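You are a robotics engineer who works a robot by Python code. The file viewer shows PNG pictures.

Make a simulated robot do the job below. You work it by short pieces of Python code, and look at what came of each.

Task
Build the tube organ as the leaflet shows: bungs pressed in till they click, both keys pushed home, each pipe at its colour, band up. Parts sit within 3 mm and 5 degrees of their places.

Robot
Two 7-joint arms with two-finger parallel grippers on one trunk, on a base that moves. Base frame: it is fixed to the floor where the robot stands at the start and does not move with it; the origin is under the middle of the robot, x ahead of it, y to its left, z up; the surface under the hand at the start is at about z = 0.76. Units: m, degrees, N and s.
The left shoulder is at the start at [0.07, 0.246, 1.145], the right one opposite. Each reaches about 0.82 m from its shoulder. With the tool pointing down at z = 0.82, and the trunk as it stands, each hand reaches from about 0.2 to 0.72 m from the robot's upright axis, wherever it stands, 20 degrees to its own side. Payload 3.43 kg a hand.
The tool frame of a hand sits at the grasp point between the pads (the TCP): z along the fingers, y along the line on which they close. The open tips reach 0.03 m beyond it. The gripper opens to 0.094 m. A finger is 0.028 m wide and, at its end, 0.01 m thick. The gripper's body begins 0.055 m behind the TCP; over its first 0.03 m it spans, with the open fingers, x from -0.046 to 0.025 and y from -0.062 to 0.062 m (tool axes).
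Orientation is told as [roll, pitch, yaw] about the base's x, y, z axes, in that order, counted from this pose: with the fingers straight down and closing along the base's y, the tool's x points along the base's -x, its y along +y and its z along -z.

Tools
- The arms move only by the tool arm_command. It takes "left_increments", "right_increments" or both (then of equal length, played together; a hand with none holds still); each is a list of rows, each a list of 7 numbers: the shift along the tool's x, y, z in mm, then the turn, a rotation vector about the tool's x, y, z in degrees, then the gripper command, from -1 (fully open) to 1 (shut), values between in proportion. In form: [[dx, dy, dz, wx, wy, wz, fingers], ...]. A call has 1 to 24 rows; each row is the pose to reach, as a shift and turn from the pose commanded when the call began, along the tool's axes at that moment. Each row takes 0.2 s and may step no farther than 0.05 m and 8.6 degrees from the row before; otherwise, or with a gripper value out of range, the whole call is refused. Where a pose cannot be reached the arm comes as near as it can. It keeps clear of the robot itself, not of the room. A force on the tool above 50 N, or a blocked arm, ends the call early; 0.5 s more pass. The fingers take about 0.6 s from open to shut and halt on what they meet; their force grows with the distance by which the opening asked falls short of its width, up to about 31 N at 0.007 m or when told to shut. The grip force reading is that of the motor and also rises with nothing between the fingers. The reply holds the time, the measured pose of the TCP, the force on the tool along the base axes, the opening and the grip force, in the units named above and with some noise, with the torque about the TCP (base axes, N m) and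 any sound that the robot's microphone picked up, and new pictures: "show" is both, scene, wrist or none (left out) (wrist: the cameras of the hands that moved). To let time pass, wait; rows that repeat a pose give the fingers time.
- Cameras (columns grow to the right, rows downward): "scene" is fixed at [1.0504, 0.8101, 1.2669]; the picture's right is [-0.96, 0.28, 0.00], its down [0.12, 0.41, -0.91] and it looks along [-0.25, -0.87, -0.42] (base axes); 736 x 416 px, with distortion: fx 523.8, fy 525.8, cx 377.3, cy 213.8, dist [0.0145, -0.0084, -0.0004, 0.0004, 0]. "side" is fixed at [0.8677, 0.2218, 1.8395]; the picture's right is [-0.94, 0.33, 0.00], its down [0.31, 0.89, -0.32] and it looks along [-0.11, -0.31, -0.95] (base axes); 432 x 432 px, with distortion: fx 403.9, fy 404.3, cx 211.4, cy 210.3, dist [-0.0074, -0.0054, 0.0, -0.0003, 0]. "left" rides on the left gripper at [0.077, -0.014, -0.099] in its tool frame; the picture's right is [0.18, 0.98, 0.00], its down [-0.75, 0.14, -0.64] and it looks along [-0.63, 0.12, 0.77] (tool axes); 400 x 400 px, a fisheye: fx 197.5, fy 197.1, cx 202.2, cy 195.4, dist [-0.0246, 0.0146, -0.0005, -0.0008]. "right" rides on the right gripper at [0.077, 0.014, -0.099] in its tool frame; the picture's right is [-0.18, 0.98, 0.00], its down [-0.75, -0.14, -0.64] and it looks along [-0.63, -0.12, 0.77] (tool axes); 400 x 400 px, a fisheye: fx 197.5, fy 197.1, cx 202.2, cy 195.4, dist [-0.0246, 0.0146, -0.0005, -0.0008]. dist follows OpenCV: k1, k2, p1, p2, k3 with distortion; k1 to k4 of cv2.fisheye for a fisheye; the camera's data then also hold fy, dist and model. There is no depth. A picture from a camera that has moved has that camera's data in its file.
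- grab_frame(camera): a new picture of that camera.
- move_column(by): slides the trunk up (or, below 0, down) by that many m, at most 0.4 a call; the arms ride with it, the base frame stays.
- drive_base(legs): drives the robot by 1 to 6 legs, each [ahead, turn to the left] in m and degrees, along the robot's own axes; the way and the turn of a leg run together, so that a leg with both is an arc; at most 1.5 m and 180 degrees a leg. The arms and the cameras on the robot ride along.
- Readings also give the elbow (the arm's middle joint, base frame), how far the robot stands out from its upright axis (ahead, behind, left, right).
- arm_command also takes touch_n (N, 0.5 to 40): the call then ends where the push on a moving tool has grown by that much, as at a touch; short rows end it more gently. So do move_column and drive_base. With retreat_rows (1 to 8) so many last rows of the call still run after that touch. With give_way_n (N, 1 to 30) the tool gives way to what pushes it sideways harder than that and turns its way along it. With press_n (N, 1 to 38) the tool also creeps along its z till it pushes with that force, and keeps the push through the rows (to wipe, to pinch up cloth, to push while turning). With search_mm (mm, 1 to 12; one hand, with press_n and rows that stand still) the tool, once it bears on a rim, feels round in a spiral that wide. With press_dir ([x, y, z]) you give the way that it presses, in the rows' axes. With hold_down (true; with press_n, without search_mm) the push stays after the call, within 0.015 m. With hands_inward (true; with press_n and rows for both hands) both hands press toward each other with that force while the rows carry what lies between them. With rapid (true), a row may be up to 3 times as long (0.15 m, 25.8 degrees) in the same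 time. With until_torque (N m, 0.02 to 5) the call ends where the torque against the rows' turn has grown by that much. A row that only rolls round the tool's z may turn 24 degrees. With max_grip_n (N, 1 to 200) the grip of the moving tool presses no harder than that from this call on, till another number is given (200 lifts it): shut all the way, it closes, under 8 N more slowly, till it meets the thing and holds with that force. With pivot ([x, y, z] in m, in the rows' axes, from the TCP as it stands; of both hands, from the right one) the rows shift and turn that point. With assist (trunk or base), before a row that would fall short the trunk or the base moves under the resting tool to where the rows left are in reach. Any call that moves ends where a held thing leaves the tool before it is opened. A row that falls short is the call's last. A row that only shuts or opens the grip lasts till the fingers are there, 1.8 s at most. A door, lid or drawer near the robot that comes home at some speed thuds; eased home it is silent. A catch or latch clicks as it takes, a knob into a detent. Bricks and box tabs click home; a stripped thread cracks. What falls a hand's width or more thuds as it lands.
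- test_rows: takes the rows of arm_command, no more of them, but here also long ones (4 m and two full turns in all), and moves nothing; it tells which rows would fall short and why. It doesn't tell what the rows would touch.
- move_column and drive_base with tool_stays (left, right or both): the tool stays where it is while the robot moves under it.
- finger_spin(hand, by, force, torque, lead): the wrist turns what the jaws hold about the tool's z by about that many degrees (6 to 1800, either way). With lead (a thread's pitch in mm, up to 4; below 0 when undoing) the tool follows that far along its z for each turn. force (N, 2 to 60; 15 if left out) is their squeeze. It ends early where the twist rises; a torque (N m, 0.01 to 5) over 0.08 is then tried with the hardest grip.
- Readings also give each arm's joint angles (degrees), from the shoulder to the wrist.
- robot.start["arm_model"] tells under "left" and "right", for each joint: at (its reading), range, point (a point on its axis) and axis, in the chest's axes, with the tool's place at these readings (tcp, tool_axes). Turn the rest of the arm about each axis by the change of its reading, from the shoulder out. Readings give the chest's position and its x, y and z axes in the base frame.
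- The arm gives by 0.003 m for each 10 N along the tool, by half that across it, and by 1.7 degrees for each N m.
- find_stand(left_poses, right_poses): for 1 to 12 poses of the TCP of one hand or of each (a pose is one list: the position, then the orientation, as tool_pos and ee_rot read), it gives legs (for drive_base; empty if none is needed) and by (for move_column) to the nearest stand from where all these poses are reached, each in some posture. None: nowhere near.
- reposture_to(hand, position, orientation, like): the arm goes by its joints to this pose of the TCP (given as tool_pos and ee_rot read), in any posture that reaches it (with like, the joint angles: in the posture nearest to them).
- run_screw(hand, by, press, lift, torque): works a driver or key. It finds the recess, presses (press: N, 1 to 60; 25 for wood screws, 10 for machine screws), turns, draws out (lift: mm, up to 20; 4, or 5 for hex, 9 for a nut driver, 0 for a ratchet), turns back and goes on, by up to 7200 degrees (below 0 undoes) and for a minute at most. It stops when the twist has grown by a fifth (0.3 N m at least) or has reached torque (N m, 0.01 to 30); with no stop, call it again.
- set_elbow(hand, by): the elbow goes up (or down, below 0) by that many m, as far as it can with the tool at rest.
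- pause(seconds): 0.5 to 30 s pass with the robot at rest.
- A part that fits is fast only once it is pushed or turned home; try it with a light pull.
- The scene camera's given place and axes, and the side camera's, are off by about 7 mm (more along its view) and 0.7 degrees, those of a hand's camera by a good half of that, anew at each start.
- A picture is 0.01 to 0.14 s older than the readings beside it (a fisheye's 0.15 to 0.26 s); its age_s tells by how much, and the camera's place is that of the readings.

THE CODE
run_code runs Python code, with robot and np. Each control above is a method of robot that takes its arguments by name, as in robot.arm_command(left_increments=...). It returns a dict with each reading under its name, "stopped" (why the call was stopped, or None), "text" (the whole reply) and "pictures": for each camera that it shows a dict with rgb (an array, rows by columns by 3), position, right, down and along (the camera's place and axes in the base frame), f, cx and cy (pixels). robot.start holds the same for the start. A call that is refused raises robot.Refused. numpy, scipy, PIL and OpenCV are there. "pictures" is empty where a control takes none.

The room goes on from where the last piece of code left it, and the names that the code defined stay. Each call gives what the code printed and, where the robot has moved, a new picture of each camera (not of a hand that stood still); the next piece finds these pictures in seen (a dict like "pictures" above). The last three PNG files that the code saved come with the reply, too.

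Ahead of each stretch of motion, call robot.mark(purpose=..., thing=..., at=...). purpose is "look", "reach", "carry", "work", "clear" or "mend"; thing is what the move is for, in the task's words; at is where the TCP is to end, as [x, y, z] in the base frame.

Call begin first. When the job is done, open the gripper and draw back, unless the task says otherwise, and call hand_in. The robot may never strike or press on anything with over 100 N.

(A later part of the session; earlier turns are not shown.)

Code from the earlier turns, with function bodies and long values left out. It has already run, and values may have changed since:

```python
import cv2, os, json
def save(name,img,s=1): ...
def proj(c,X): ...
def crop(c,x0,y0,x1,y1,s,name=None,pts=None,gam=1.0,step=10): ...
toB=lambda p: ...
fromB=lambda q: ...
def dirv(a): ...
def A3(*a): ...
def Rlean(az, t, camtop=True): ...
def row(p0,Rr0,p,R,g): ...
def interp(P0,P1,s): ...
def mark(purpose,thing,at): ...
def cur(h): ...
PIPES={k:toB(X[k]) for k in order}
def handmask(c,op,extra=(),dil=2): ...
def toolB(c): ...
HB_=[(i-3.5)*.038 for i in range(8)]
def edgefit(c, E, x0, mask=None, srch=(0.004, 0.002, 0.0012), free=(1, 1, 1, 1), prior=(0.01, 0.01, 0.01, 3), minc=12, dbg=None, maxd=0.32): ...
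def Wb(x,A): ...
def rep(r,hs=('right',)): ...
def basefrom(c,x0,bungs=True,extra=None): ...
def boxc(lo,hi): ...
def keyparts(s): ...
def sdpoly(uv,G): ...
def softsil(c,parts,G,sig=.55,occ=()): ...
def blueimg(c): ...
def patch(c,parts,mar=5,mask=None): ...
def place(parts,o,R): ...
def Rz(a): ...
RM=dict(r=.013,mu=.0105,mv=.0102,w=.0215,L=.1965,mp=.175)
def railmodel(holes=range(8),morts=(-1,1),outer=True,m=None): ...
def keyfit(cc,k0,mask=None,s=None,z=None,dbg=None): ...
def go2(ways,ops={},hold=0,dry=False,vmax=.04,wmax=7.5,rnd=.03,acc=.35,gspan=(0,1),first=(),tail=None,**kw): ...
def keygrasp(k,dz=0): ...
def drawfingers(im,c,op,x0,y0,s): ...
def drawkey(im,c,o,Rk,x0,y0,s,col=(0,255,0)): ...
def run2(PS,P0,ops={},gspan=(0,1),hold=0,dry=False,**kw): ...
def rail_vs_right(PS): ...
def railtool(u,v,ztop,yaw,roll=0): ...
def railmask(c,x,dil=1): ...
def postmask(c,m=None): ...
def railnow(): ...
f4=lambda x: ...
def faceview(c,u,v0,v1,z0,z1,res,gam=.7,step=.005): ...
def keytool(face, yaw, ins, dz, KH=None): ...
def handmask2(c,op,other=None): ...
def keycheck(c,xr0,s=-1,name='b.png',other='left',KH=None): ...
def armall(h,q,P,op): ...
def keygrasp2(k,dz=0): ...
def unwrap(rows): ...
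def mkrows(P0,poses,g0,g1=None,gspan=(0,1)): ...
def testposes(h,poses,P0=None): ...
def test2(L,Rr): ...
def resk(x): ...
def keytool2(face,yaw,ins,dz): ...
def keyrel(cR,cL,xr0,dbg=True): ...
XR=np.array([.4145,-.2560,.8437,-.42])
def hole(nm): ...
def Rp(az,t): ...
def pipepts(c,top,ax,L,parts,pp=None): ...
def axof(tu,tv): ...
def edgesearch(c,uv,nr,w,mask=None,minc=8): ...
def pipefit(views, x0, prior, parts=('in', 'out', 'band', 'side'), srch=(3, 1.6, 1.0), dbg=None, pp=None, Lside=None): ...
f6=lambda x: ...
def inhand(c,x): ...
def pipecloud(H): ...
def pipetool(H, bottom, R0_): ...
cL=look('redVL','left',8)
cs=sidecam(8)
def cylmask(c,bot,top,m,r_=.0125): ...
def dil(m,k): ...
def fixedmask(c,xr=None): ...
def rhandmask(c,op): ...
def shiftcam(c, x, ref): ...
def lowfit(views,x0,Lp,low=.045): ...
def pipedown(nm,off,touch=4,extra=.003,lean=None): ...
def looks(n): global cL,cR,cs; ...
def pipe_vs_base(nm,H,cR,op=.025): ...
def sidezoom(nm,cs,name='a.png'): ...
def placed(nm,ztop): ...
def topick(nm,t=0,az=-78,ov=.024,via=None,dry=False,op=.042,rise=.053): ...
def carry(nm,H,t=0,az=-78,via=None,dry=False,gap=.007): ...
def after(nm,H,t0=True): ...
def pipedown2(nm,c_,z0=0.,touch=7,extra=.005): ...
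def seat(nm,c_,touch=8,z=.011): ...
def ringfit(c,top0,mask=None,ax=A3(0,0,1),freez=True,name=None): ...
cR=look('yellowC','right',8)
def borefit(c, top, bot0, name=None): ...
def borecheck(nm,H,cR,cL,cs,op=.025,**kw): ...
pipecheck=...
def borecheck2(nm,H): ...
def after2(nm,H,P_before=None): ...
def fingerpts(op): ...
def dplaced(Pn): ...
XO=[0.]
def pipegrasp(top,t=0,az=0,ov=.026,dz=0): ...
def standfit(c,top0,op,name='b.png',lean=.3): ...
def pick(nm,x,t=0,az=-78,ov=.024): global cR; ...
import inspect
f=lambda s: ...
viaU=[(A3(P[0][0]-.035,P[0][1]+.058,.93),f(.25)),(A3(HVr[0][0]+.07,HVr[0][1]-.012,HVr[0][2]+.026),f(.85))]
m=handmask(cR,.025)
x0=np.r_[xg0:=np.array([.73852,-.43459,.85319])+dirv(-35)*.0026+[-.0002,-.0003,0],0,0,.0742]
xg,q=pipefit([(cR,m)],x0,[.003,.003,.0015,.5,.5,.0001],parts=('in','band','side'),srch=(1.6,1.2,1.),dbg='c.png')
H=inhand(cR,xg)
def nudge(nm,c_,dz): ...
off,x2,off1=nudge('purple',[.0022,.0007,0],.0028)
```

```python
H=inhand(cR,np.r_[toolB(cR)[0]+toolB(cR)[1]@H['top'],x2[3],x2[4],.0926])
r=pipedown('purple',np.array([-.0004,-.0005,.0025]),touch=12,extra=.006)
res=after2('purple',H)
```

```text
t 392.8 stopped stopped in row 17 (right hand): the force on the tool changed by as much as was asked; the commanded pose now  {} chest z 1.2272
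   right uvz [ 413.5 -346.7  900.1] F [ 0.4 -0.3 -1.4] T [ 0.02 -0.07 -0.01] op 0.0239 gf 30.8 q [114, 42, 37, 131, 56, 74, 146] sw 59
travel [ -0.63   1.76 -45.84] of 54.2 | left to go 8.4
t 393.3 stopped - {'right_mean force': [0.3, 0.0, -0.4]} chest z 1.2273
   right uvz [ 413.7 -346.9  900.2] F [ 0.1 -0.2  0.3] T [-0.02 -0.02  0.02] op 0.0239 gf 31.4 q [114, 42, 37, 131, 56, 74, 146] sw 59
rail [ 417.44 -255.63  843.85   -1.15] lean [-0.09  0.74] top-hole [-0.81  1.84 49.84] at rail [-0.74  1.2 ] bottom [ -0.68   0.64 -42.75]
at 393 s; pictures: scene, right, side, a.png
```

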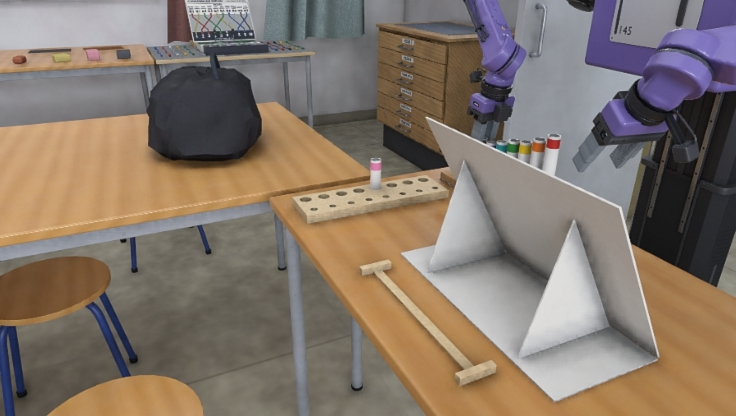

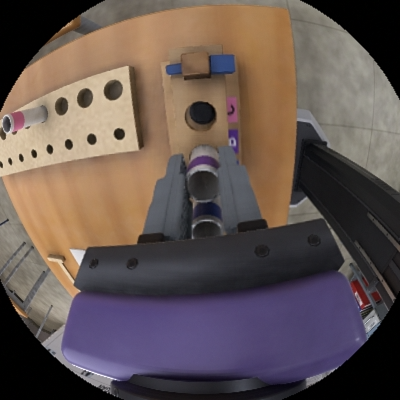

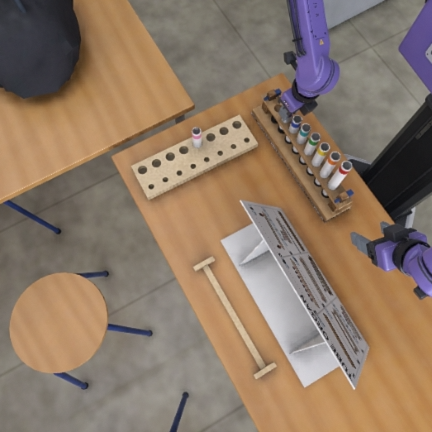

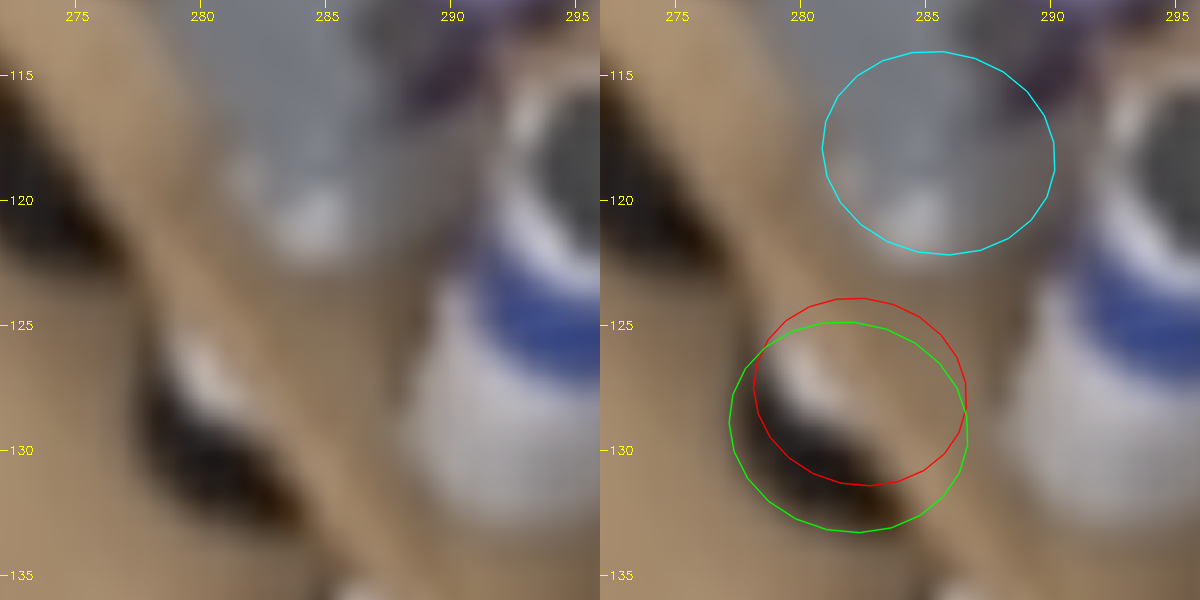

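```python
def seat(nm,c_,touch=8,z=.011):
    P=cur('right'); c_=np.asarray(c_,float); mark('work',nm+' pipe',P[0]+c_-[0,0,z])
    rows=[row(P[0],P[1],P[0]+c_-[0,0,q],P[1],1.) for q in [-.0012,-.0005,.001]+list(np.arange(.003,z+.0085,.002))]
    r=robot.arm_command(right_increments=rows,touch_n=touch,show='none'); rep(r,('right',)); print('travel',f4(cur('right')[0]-P[0])); return r
r=seat('purple',[.0004,-.001,0],touch=13,z=.010)
res=after2('purple',H)
```

```text
t 396.1 stopped stopped in row 11 (right hand): the force on the tool changed by as much as was asked; the commanded pose now  {} chest z 1.227
   right uvz [ 414.7 -347.1  892.3] F [-0.1  2.1  0.3] T [ 0.2  -0.    0.01] op 0.0239 gf 31.0 q [113, 42, 37, 130, 55, 73, 146] sw 59
travel [-0.22 -1.14 -8.68]
t 396.6 stopped - {'right_mean force': [0.1, 1.6, 0.7]} chest z 1.2272
   right uvz [ 414.7 -347.1  892.4] F [ 0.5  2.3 -0.1] T [ 0.18  0.03 -0.04] op 0.0239 gf 31.3 q [113, 42, 37, 130, 55, 73, 146] sw 59
rail [ 415.77 -255.44  843.83   -0.67] lean [-0.04  0.45] top-hole [-0.24  0.6  41.18] at rail [-0.21  0.27] bottom [ -0.17  -0.13 -51.42]
at 397 s; pictures: scene, right, side, a.png
```

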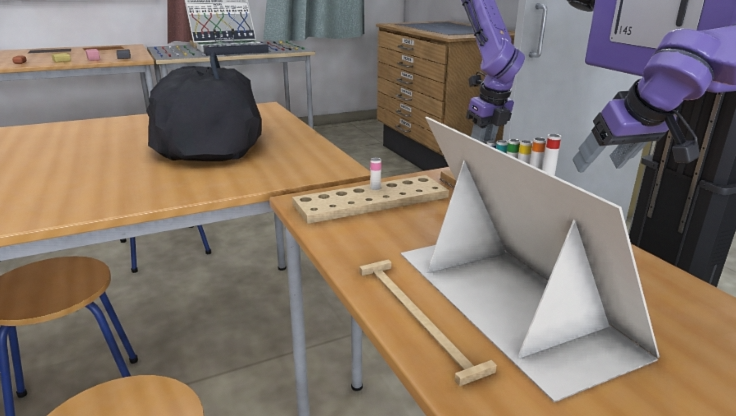

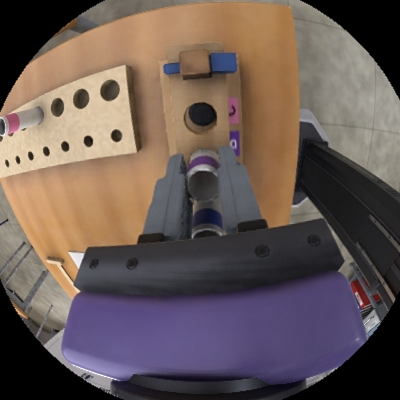

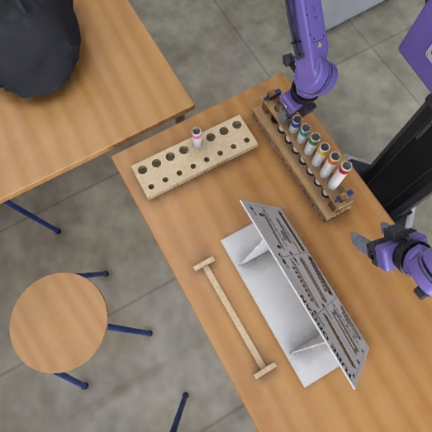

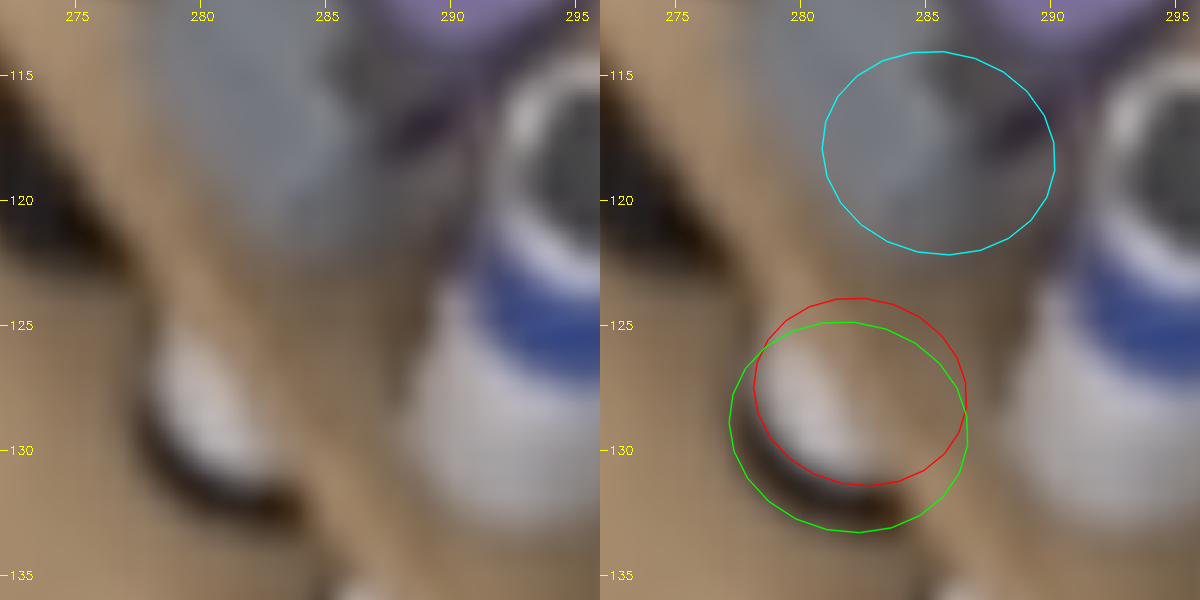

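```python
placed('purple',.885); XO[0]=0.
P=cur('right'); HVp=pipegrasp(PIPES['pink'],0,-78,.023,dz=.035)
viaK=[(A3(.52,-.392,.942),interp(P,HVp,.5)[1])]
topick('pink',0,-78,.023,via=viaK,dry=True,rise=.048)
```

```text
{'arm': {}, 'hand': {'pipes': (20, 10), 'rail': (27, 0), 'blue': (12, 0), 'purple': (7, 0)}} end q [98. 35. 49. 71. 92. 69. 83.] sw [59. 59. 58. 56.] err 0.0
11 rows
every row is in reach
at 397 s; pictures: scene, side
```

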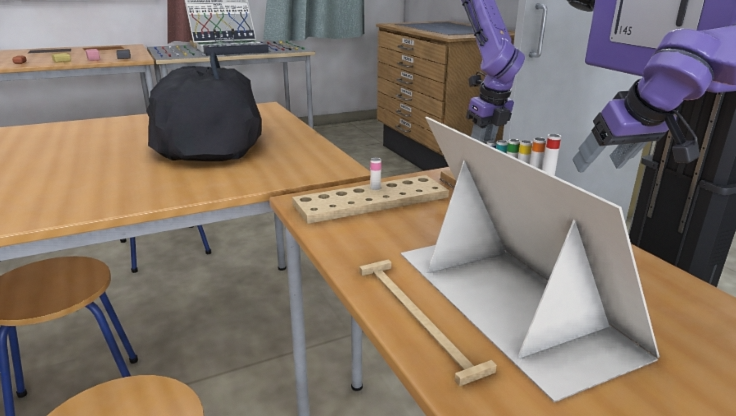

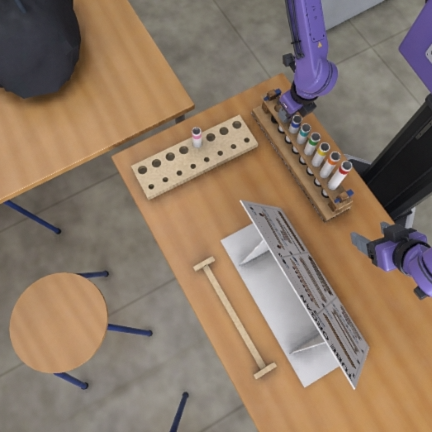

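```python
x=topick('pink',0,-78,.023,via=viaK,rise=.048)
x_=standfit(cR,PIPES['pink']+[0,0,.001],.042); print(f6(x_))
```

```text
{'arm': {}, 'hand': {'pipes': (20, 10), 'rail': (27, 0), 'blue': (12, 0), 'purple': (7, 0)}} end q [98. 35. 49. 71. 92. 69. 83.] sw [59. 59. 58. 56.] err 0.0
11 rows
t 400.1 stopped - {'right_mean force': [0.2, 0.3, -0.4]} chest z 1.2273
   right uvz [ 651.6 -432.9  892.7] F [-0.8 -0.9  0.1] T [-0.02 -0.02  0.01] op 0.042 gf 0.1 q [98, 35, 50, 71, 91, 70, 83] sw 57
      cam-pose [ 651.7 -434.4  892.1] off aim [0.3 1.7 1.6] [-0.19 -0.23 -0.17]
pipe [ 651.88 -434.62  849.81   -0.01    0.08   67.55] {'in': (36, 0.37), 'out': (9, 0.15), 'b0': (13, 0.28), 'b1': (13, 0.21), 'side': (37, 0.2)} from hand [  0.21  -0.2  -42.32]
pipe [ 651.87 -434.06  848.83    0.03    0.09   68.55] {'in': (36, 0.3), 'out': (9, 0.2), 'b0': (13, 0.28), 'b1': (13, 0.38), 'side': (40, 0.29)} from hand [  0.2    0.36 -43.3 ]
[ 651.87 -434.06  848.83    0.03    0.09   68.55]
at 400 s; pictures: scene, right, side, a.png, b.png
```

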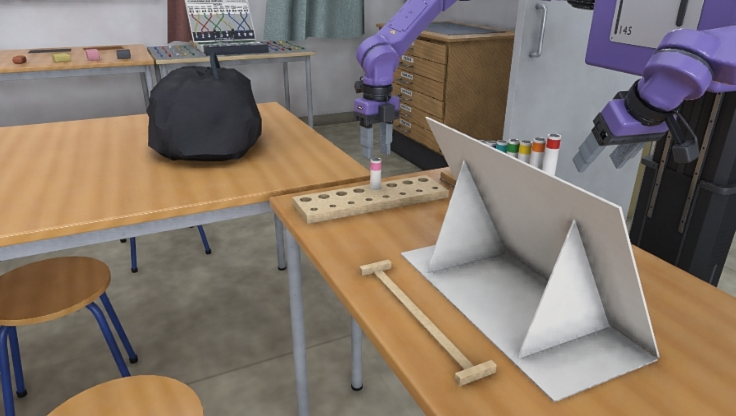

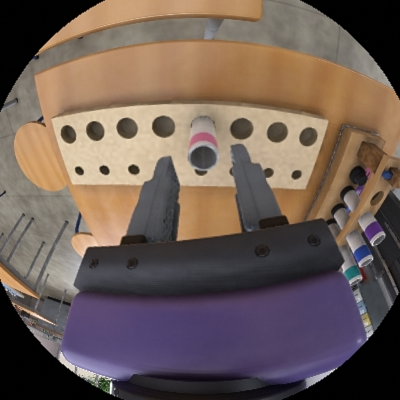

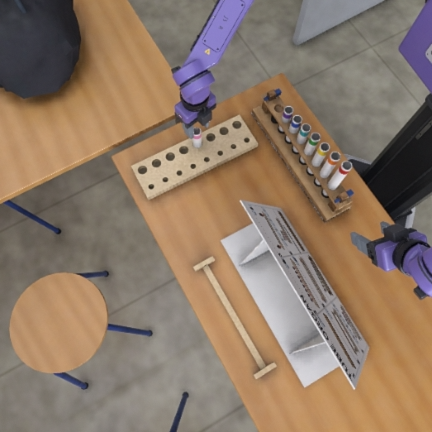

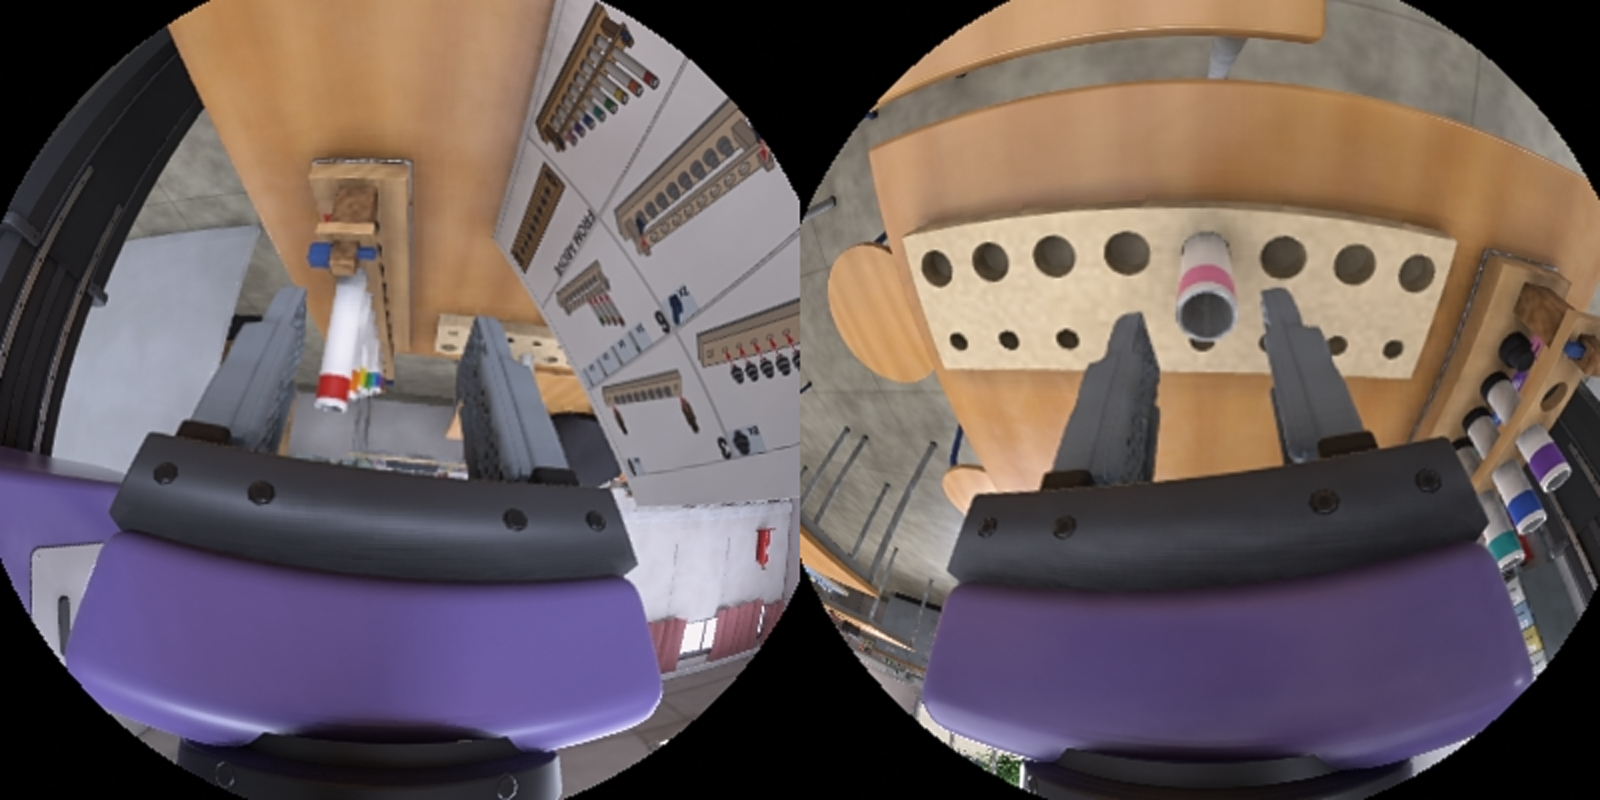

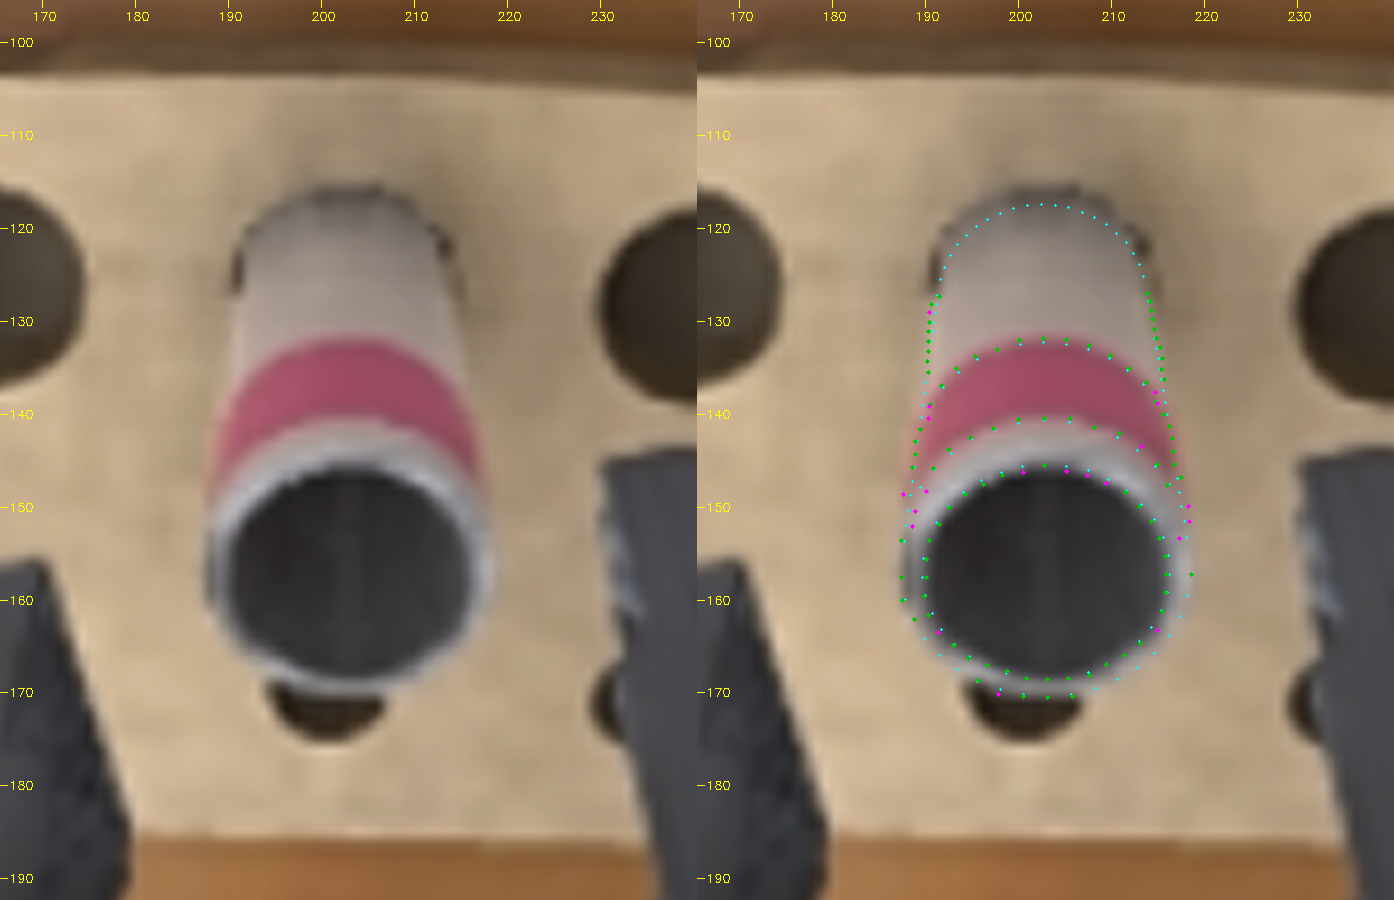

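```python
H=pick('pink',x_,0,-78,.022)
P=cur('right'); print(f4(P[0]))
HVr=pipetool(H,hole('pink')+[0,0,.006],Rlean(-78,0,True)); print(f4(HVr[0]))
viaK2=[(A3(P[0][0]-.05,P[0][1]+.02,HVr[0][2]+.01),P[1]),(A3(HVr[0][0]+.07,HVr[0][1]-.004,HVr[0][2]+.028),HVr[1])]
carry('pink',H,0,-78,via=viaK2,dry=True,gap=.006)
```

```text
t 402.2 stopped - {'right_mean force': [0.2, -0.2, 0.1]} chest z 1.2273
   right uvz [ 652.3 -432.3  858.3] F [0.1 0.3 0.7] T [-0.02 -0.01  0.01] op 0.0232 gf 30.8 q [93, 33, 50, 66, 92, 67, 82] sw 56
      cam-pose [ 651.5 -434.7  858.2] off aim [-0.3 -0.7 -0.6] [-0.02  0.36  0.44]
pipe [ 651.7  -433.27  849.77    0.02    0.2    69.83] {'in': (16, 0.62), 'out': (4, 0.42), 'b0': (7, 0.13), 'b1': (10, 0.27), 'side': (10, 0.26)} from hand [ 0.15  1.47 -8.42]
in hand [-1.4  -0.51  8.41] [-0.004  0.005 -1.   ] L 0.0888
[ 651.55 -434.74  858.19]
[ 413.36 -390.5   946.89]
{'arm': {}, 'hand': {'purple': (33, 11)}, 'held': {'table': (25, 0), 'tray': (7, 0), 'post0': (22, 10), 'rail': (7, 11), 'key0': (24, 10), 'purple': (13, 11)}} end q [127.  67.  32. 135.  63.  76. 115.] sw [57. 60. 64. 71.] err 0.0
13 rows
every row is in reach
at 402 s; pictures: scene, right, side, c.png
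```

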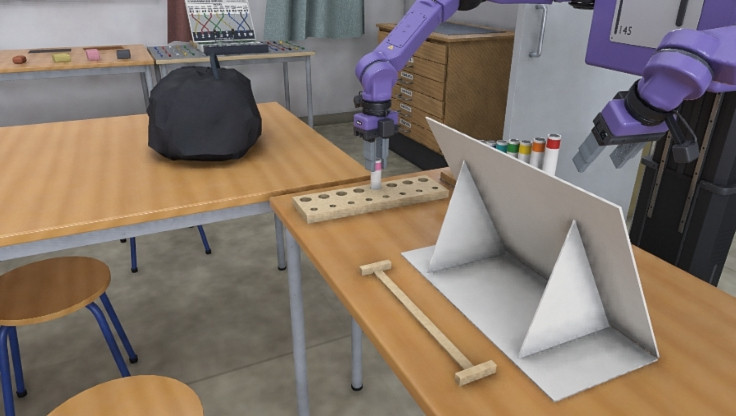

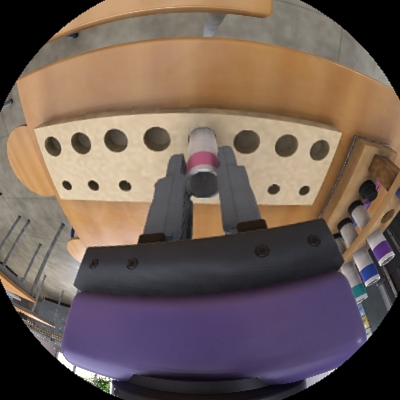

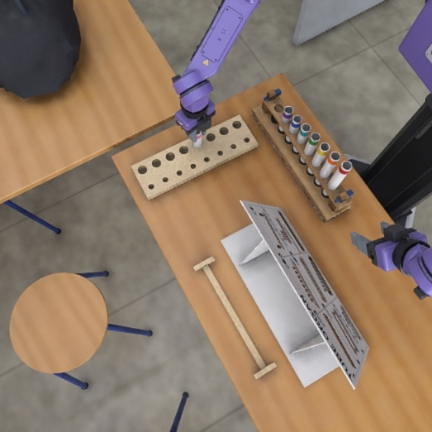

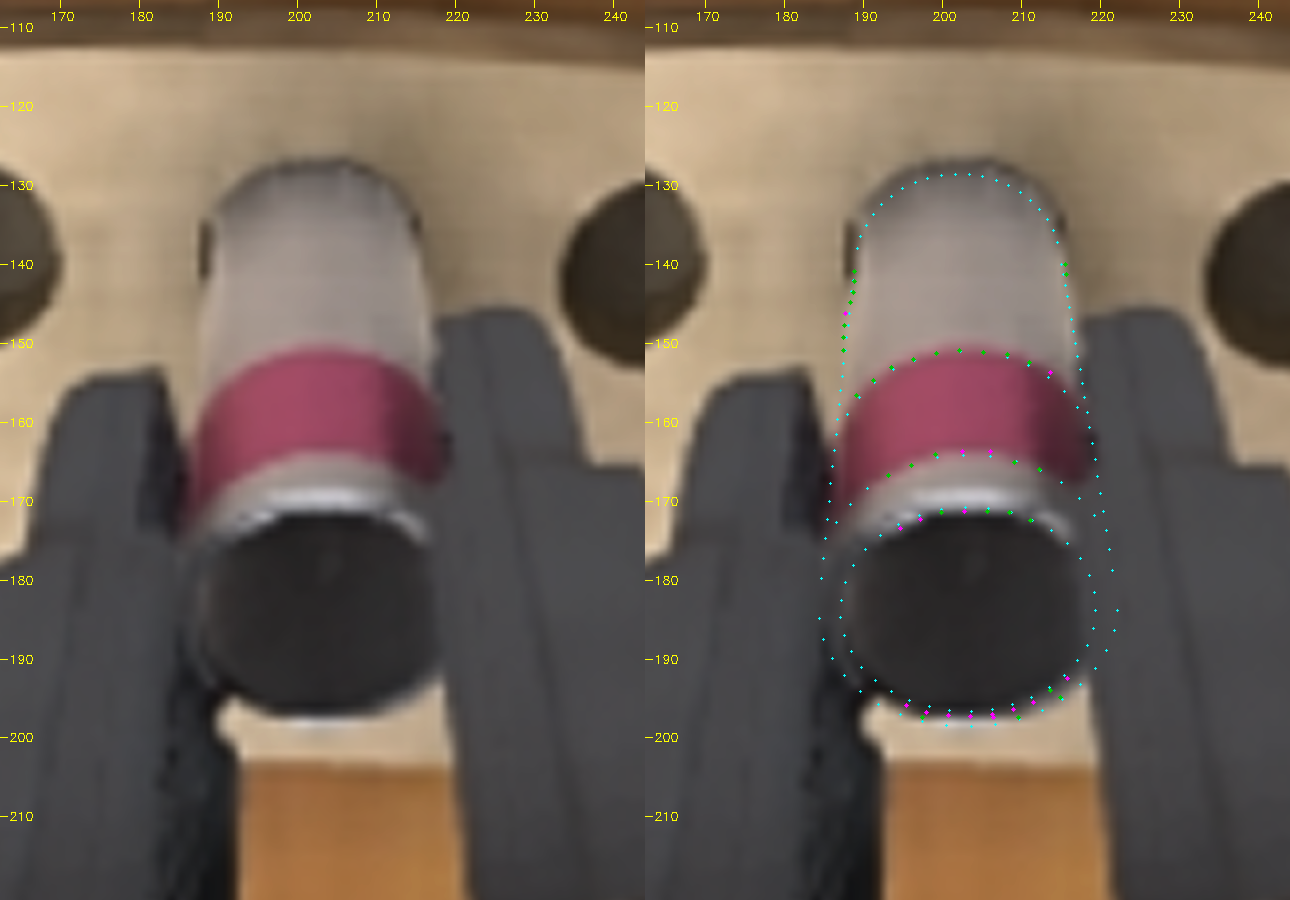

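```python
src=inspect.getsource(carry).replace("gap=.007):","gap=.007,bias=(0,0)):").replace("hole(nm)+[0,0,gap]","hole(nm)+[bias[0],bias[1],gap]")
exec(src)
H['L']=.0878
off,x2,off1=carry('pink',H,0,-78,via=viaK2,gap=.006,bias=(.0023,.0004))
```

```text
{'arm': {}, 'hand': {'purple': (32, 10)}, 'held': {'table': (29, 0), 'tray': (11, 0), 'post0': (22, 9), 'rail': (7, 10), 'key0': (24, 10), 'purple': (13, 10)}} end q [127.  67.  32. 134.  63.  75. 115.] sw [57. 60. 66. 70.] err 0.0
12 rows
t 405.2 stopped - {'right_mean force': [0.7, 0.2, -0.2]} chest z 1.2271
   right uvz [ 418.1 -388.5  943.2] F [-0.5 -0.  -0.4] T [-0.02  0.01 -0.02] op 0.0232 gf 30.7 q [127, 65, 32, 134, 64, 74, 116] sw 69
      cam-pose [ 415.6 -390.3  943.3] off aim [-0.  -0.2 -2.7] [-0.14 -0.29 -0.14]
  rail R [ 414.01 -254.38  843.76   -0.68] (26, 0.19)
numpy/_core/fromnumeric.py:3860: RuntimeWarning: Mean of empty slice.
  return _methods._mean(a, axis=axis, dtype=dtype,
numpy/_core/_methods.py:144: RuntimeWarning: invalid value encountered in scalar divide
  ret = ret.dtype.type(ret / rcount)
  rail S [ 414.5  -256.    843.7    -0.42] (0, nan)
  by the grip [ 3.86 -1.67  3.28] lean [-0.29  0.14]
  right cam   [ 3.65 -2.32  4.36] lean [-0.16  0.37] L 87.2
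  all cams    [ 3.57 -1.52  1.98] lean [-0.06  0.24] L 89.5 [(45, 0.21), (40, 0.25)]
at 405 s; pictures: scene, right, side, b.png, a.png
```

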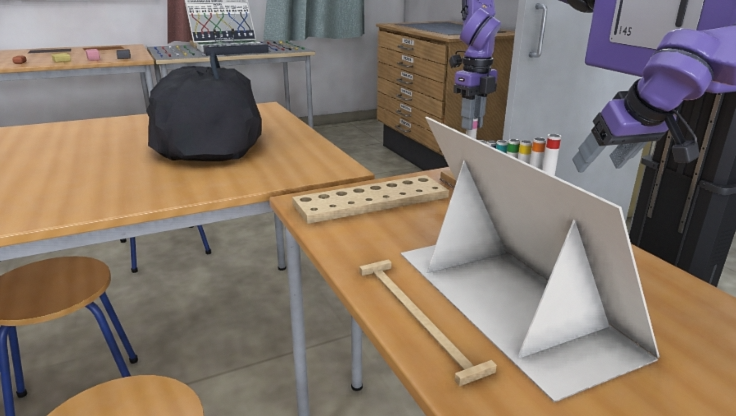

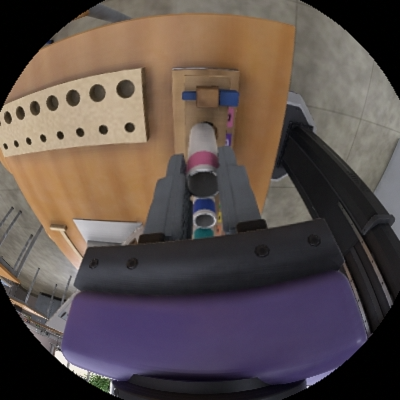

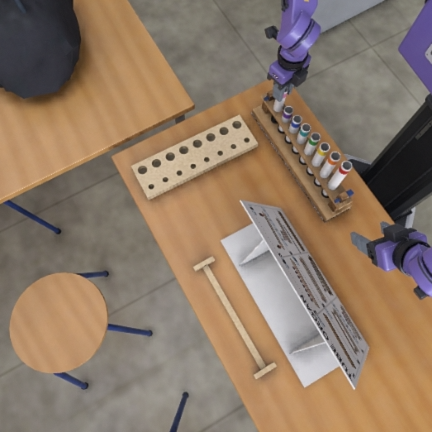

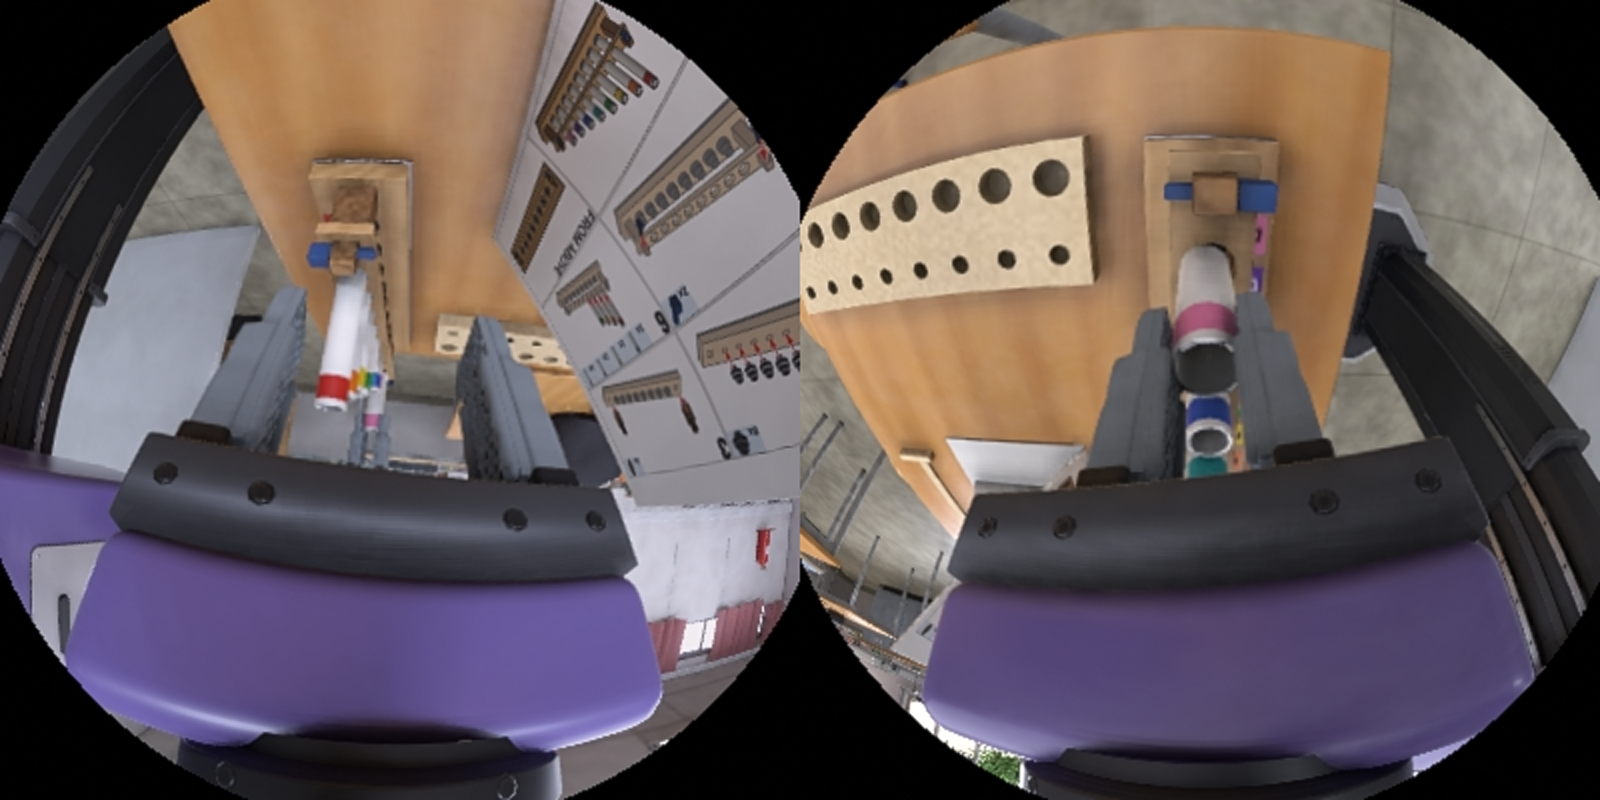

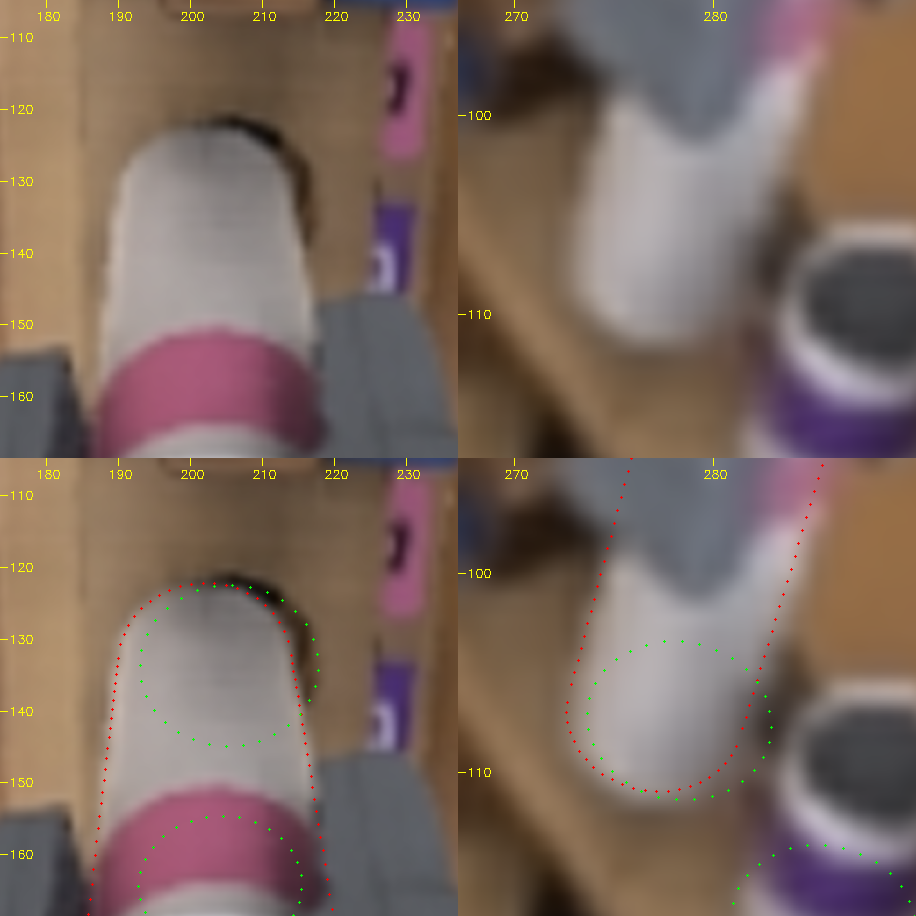

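```python
XS=np.array([.4158,-.25463,.8437,-.42])
def pinkcheck(H,Lp=.0007,x0=None):
    nm='pink'; p,R=toolB(cR); top=p+R@H['top']; ax=R@H['ax']; bot=top-ax*H['L']; h=hole(nm)
    own=handmask(cR,.025); m=np.maximum(own,cylmask(cR,bot,top,np.zeros_like(own),.0122))
    E=railmodel(holes=[0],morts=[],outer=True); E=E[E[:,1]<-.11]
    x,q,_=edgefit(cR,E,XR if x0 is None else x0,m,srch=(.003,.0018,.0012),free=(1,1,0,0),minc=5,dbg=('c.png',170,65,245,160,9))
    print('rail R',f4(x),q)
    c2=shiftcam(cR,x,XR); s2=shiftcam(cs,XS,XR); top_=XR[:3]+(top-x[:3])
    views=[(c2,own),(s2,np.maximum(dil(rhandmask(cs,.025),3),0))]
    x0=np.r_[top_,np.degrees(np.arctan2(ax[0],ax[2])),np.degrees(np.arctan2(ax[1],ax[2])),H['L']]
    outp=lambda x:x[:3]-axof(*x[3:5])*x[5]-h
    print('  by the grip',f4(outp(x0)),'lean',x0[3:5].round(2))
    x1,q=pipefit(views[:1],x0,[.001,.001,.001,.6,.6,Lp],parts=('in','band','side','bot'),srch=(2,1.2)); print('  right cam  ',f4(outp(x1)),'lean',x1[3:5].round(2),'L',round(x1[5]*1000,1))
    x2,q=lowfit(views,x1,Lp); print('  all cams   ',f4(outp(x2)),'lean',x2[3:5].round(2),'L',round(x2[5]*1000,1),q)
    ims=[]
    for c,m in views:
        ctr=proj(c,fromB(h+[0,0,.008])); w=.034/np.linalg.norm(toB(c['position'])-h)*c['f']; s_=230/w; a=ctr-w
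        im=crop(c,a[0],a[1],a[0]+2*w,a[1]+2*w,s_,gam=1.)[:458,:458].copy(); im2=im.copy()
        uv,nr,K,P=pipepts(c,x2[:3],axof(*x2[3:5]),x2[5],('side','bot'))
        for q_ in (uv-a)*s_: cv2.circle(im2,tuple(np.round(q_).astype(int)),1,(255,0,0),-1)
        for q_ in (proj(c,fromB(Wb(XR,railmodel(morts=[],outer=True)[:,:2])))-a)*s_: cv2.circle(im2,tuple(np.round(q_).astype(int)),1,(0,255,0),-1)
        ims.append(np.vstack([im,im2]))
    save('a.png',np.hstack(ims)); return outp(x2),x2
print(HB_,RM)
off,x2=pinkcheck(H)
```

```text
[-0.133, -0.095, -0.056999999999999995, -0.019, 0.019, 0.056999999999999995, 0.095, 0.133] {'r': 0.013, 'mu': 0.0105, 'mv': 0.0097, 'w': 0.0218, 'L': 0.195, 'mp': 0.175}
rail R [ 413.27 -254.44  843.7    -0.42] (41, 0.22)
  by the grip [ 3.99 -1.63  3.34] lean [-0.29  0.14]
  right cam   [ 3.76 -2.15  3.93] lean [-0.15  0.3 ] L 87.7
  all cams    [ 3.71 -1.91  3.58] lean [-0.07  0.26] L 87.9 [(43, 0.21), (38, 0.27)]
at 405 s; pictures: c.png, a.png
```

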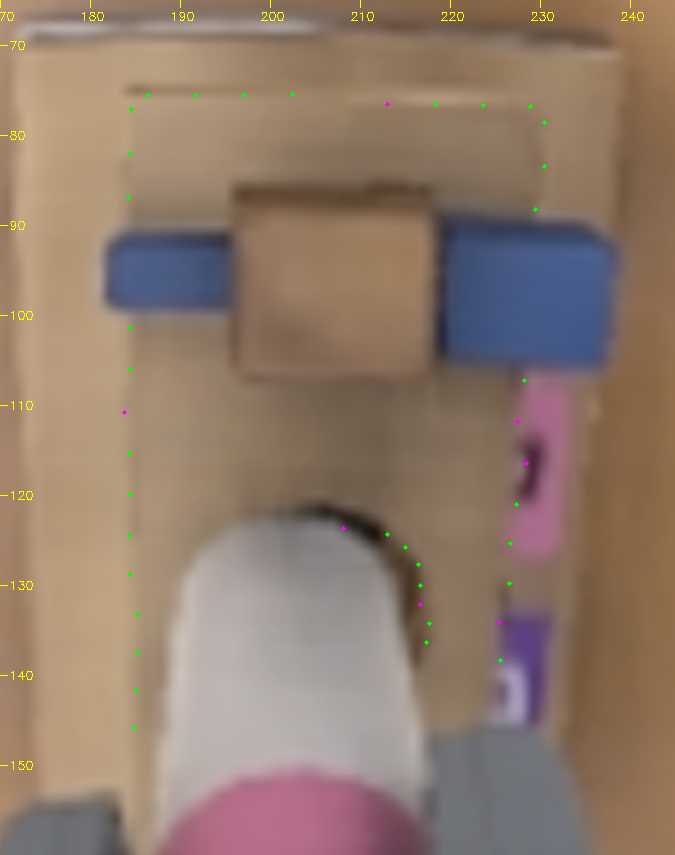

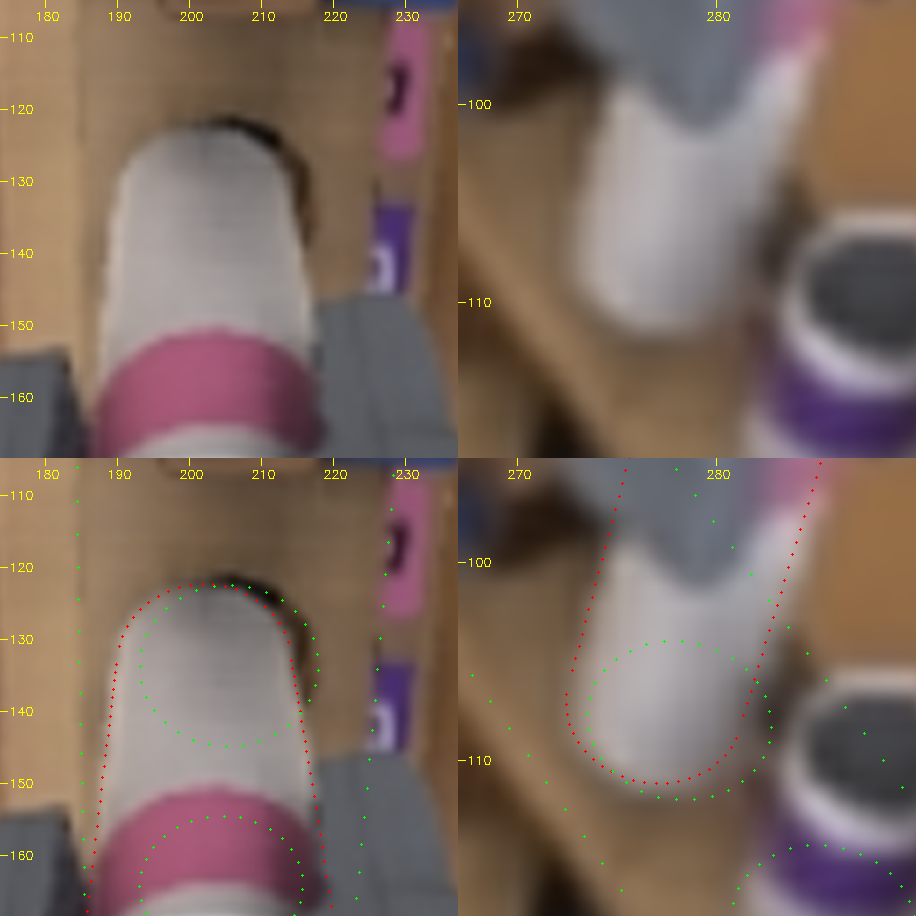

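```python
src=inspect.getsource(pinkcheck).replace("outer=True); E=E[E[:,1]<-.11]","outer=True); E=E[(E[:,1]<-.11)&(E[:,1]>-.165)]; E=np.vstack([E,np.array(circedges(0,HB_[0],RM['r'],96))])").replace("srch=(.003,.0018,.0012)","srch=(.0012,.0009,.0008)").replace(".0122))",".0115))")
exec(src)
off,x2=pinkcheck(H,x0=np.array([.4133,-.2559,.8437,-.42]))
```

```text
rail R [ 413.51 -255.62  843.7    -0.42] (58, 0.23)
  by the grip [ 3.75 -0.44  3.34] lean [-0.29  0.14]
  right cam   [ 3.52 -0.97  3.93] lean [-0.15  0.3 ] L 87.7
  all cams    [ 3.5  -0.86  3.91] lean [-0.08  0.27] L 87.7 [(43, 0.2), (40, 0.13)]
at 405 s; pictures: c.png, a.png
```

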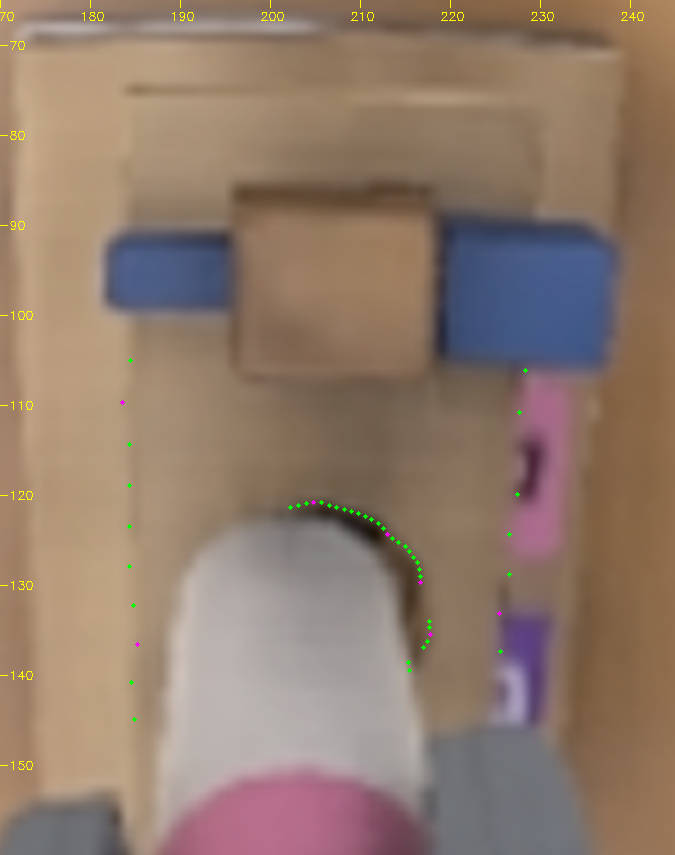

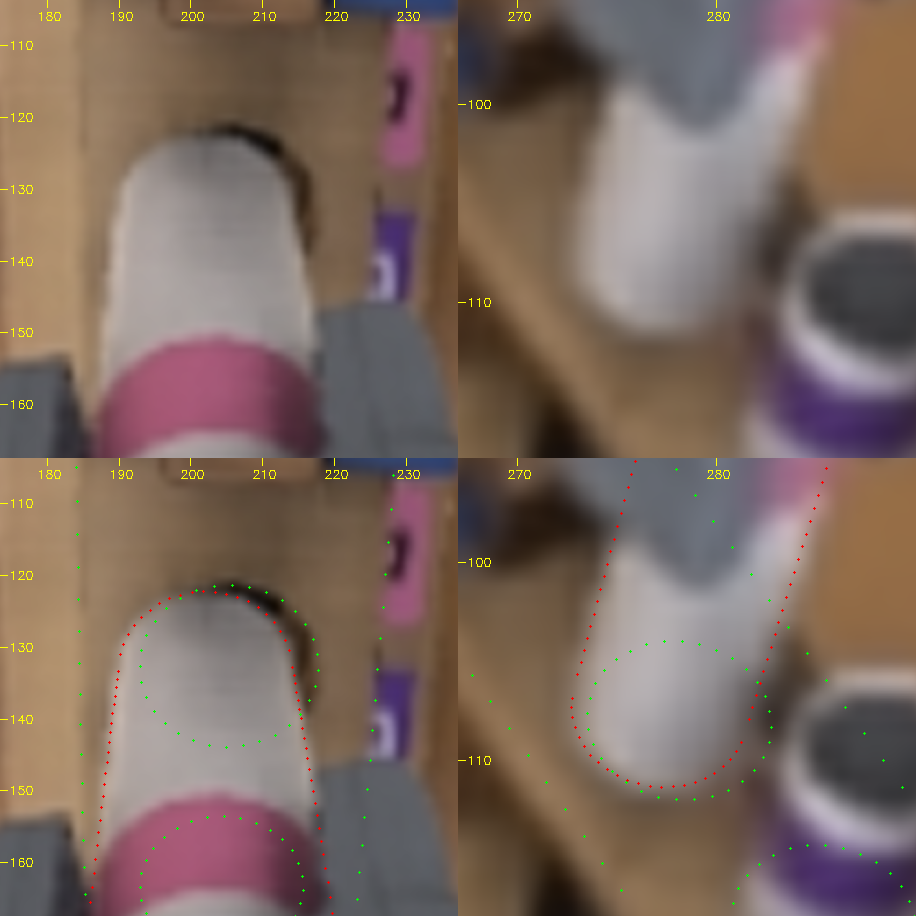

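```python
P=cur('right'); c_=A3(-.0035,.0006,0); dz=.0014
mark('carry','pink pipe',P[0]+c_-[0,0,dz])
rows=[row(P[0],P[1],P[0]+c_*a-[0,0,dz*b],P[1],1.) for a,b in ((.8,.1),(1,.6),(1,1),(1,1))]
r=robot.arm_command(right_increments=rows,show='none'); rep(r,('right',))
looks('pinkN')
p,R=toolB(cR); print(f4(p))
E=railmodel(holes=[],morts=[],outer=True); E=E[E[:,1]<-.11]; own=handmask(cR,.025); top=p+R@H['top']; m=np.maximum(own,cylmask(cR,top-R@H['ax']*H['L'],top,np.zeros_like(own),.0135))
xr,q,_=edgefit(cR,E,XR,m,srch=(.004,.002,.0012),free=(1,1,0,0),minc=5); print(f4(xr),q)
off,x2=pinkcheck(H,x0=xr+[.0002,-.0012,0,0])
```

```text
t 406.1 stopped - {} chest z 1.227
   right uvz [ 412.2 -387.9  943.8] F [0.2 0.3 0.4] T [ 0.01 -0.   -0.03] op 0.0232 gf 31.0 q [127, 66, 31, 135, 63, 74, 117] sw 69
[ 412.07 -389.26  941.87]
[ 414.5  -255.45  843.7    -0.42] (34, 0.16)
rail R [ 414.44 -255.62  843.7    -0.42] (56, 0.09)
  by the grip [-0.92  0.51  1.95] lean [-0.18  0.21]
  right cam   [-1.    0.1   2.61] lean [-0.18  0.29] L 87.7
  all cams    [-1.06 -0.18  3.7 ] lean [-0.1   0.32] L 86.9 [(45, 0.19), (36, 0.21)]
at 406 s; pictures: scene, right, side, c.png, a.png
```

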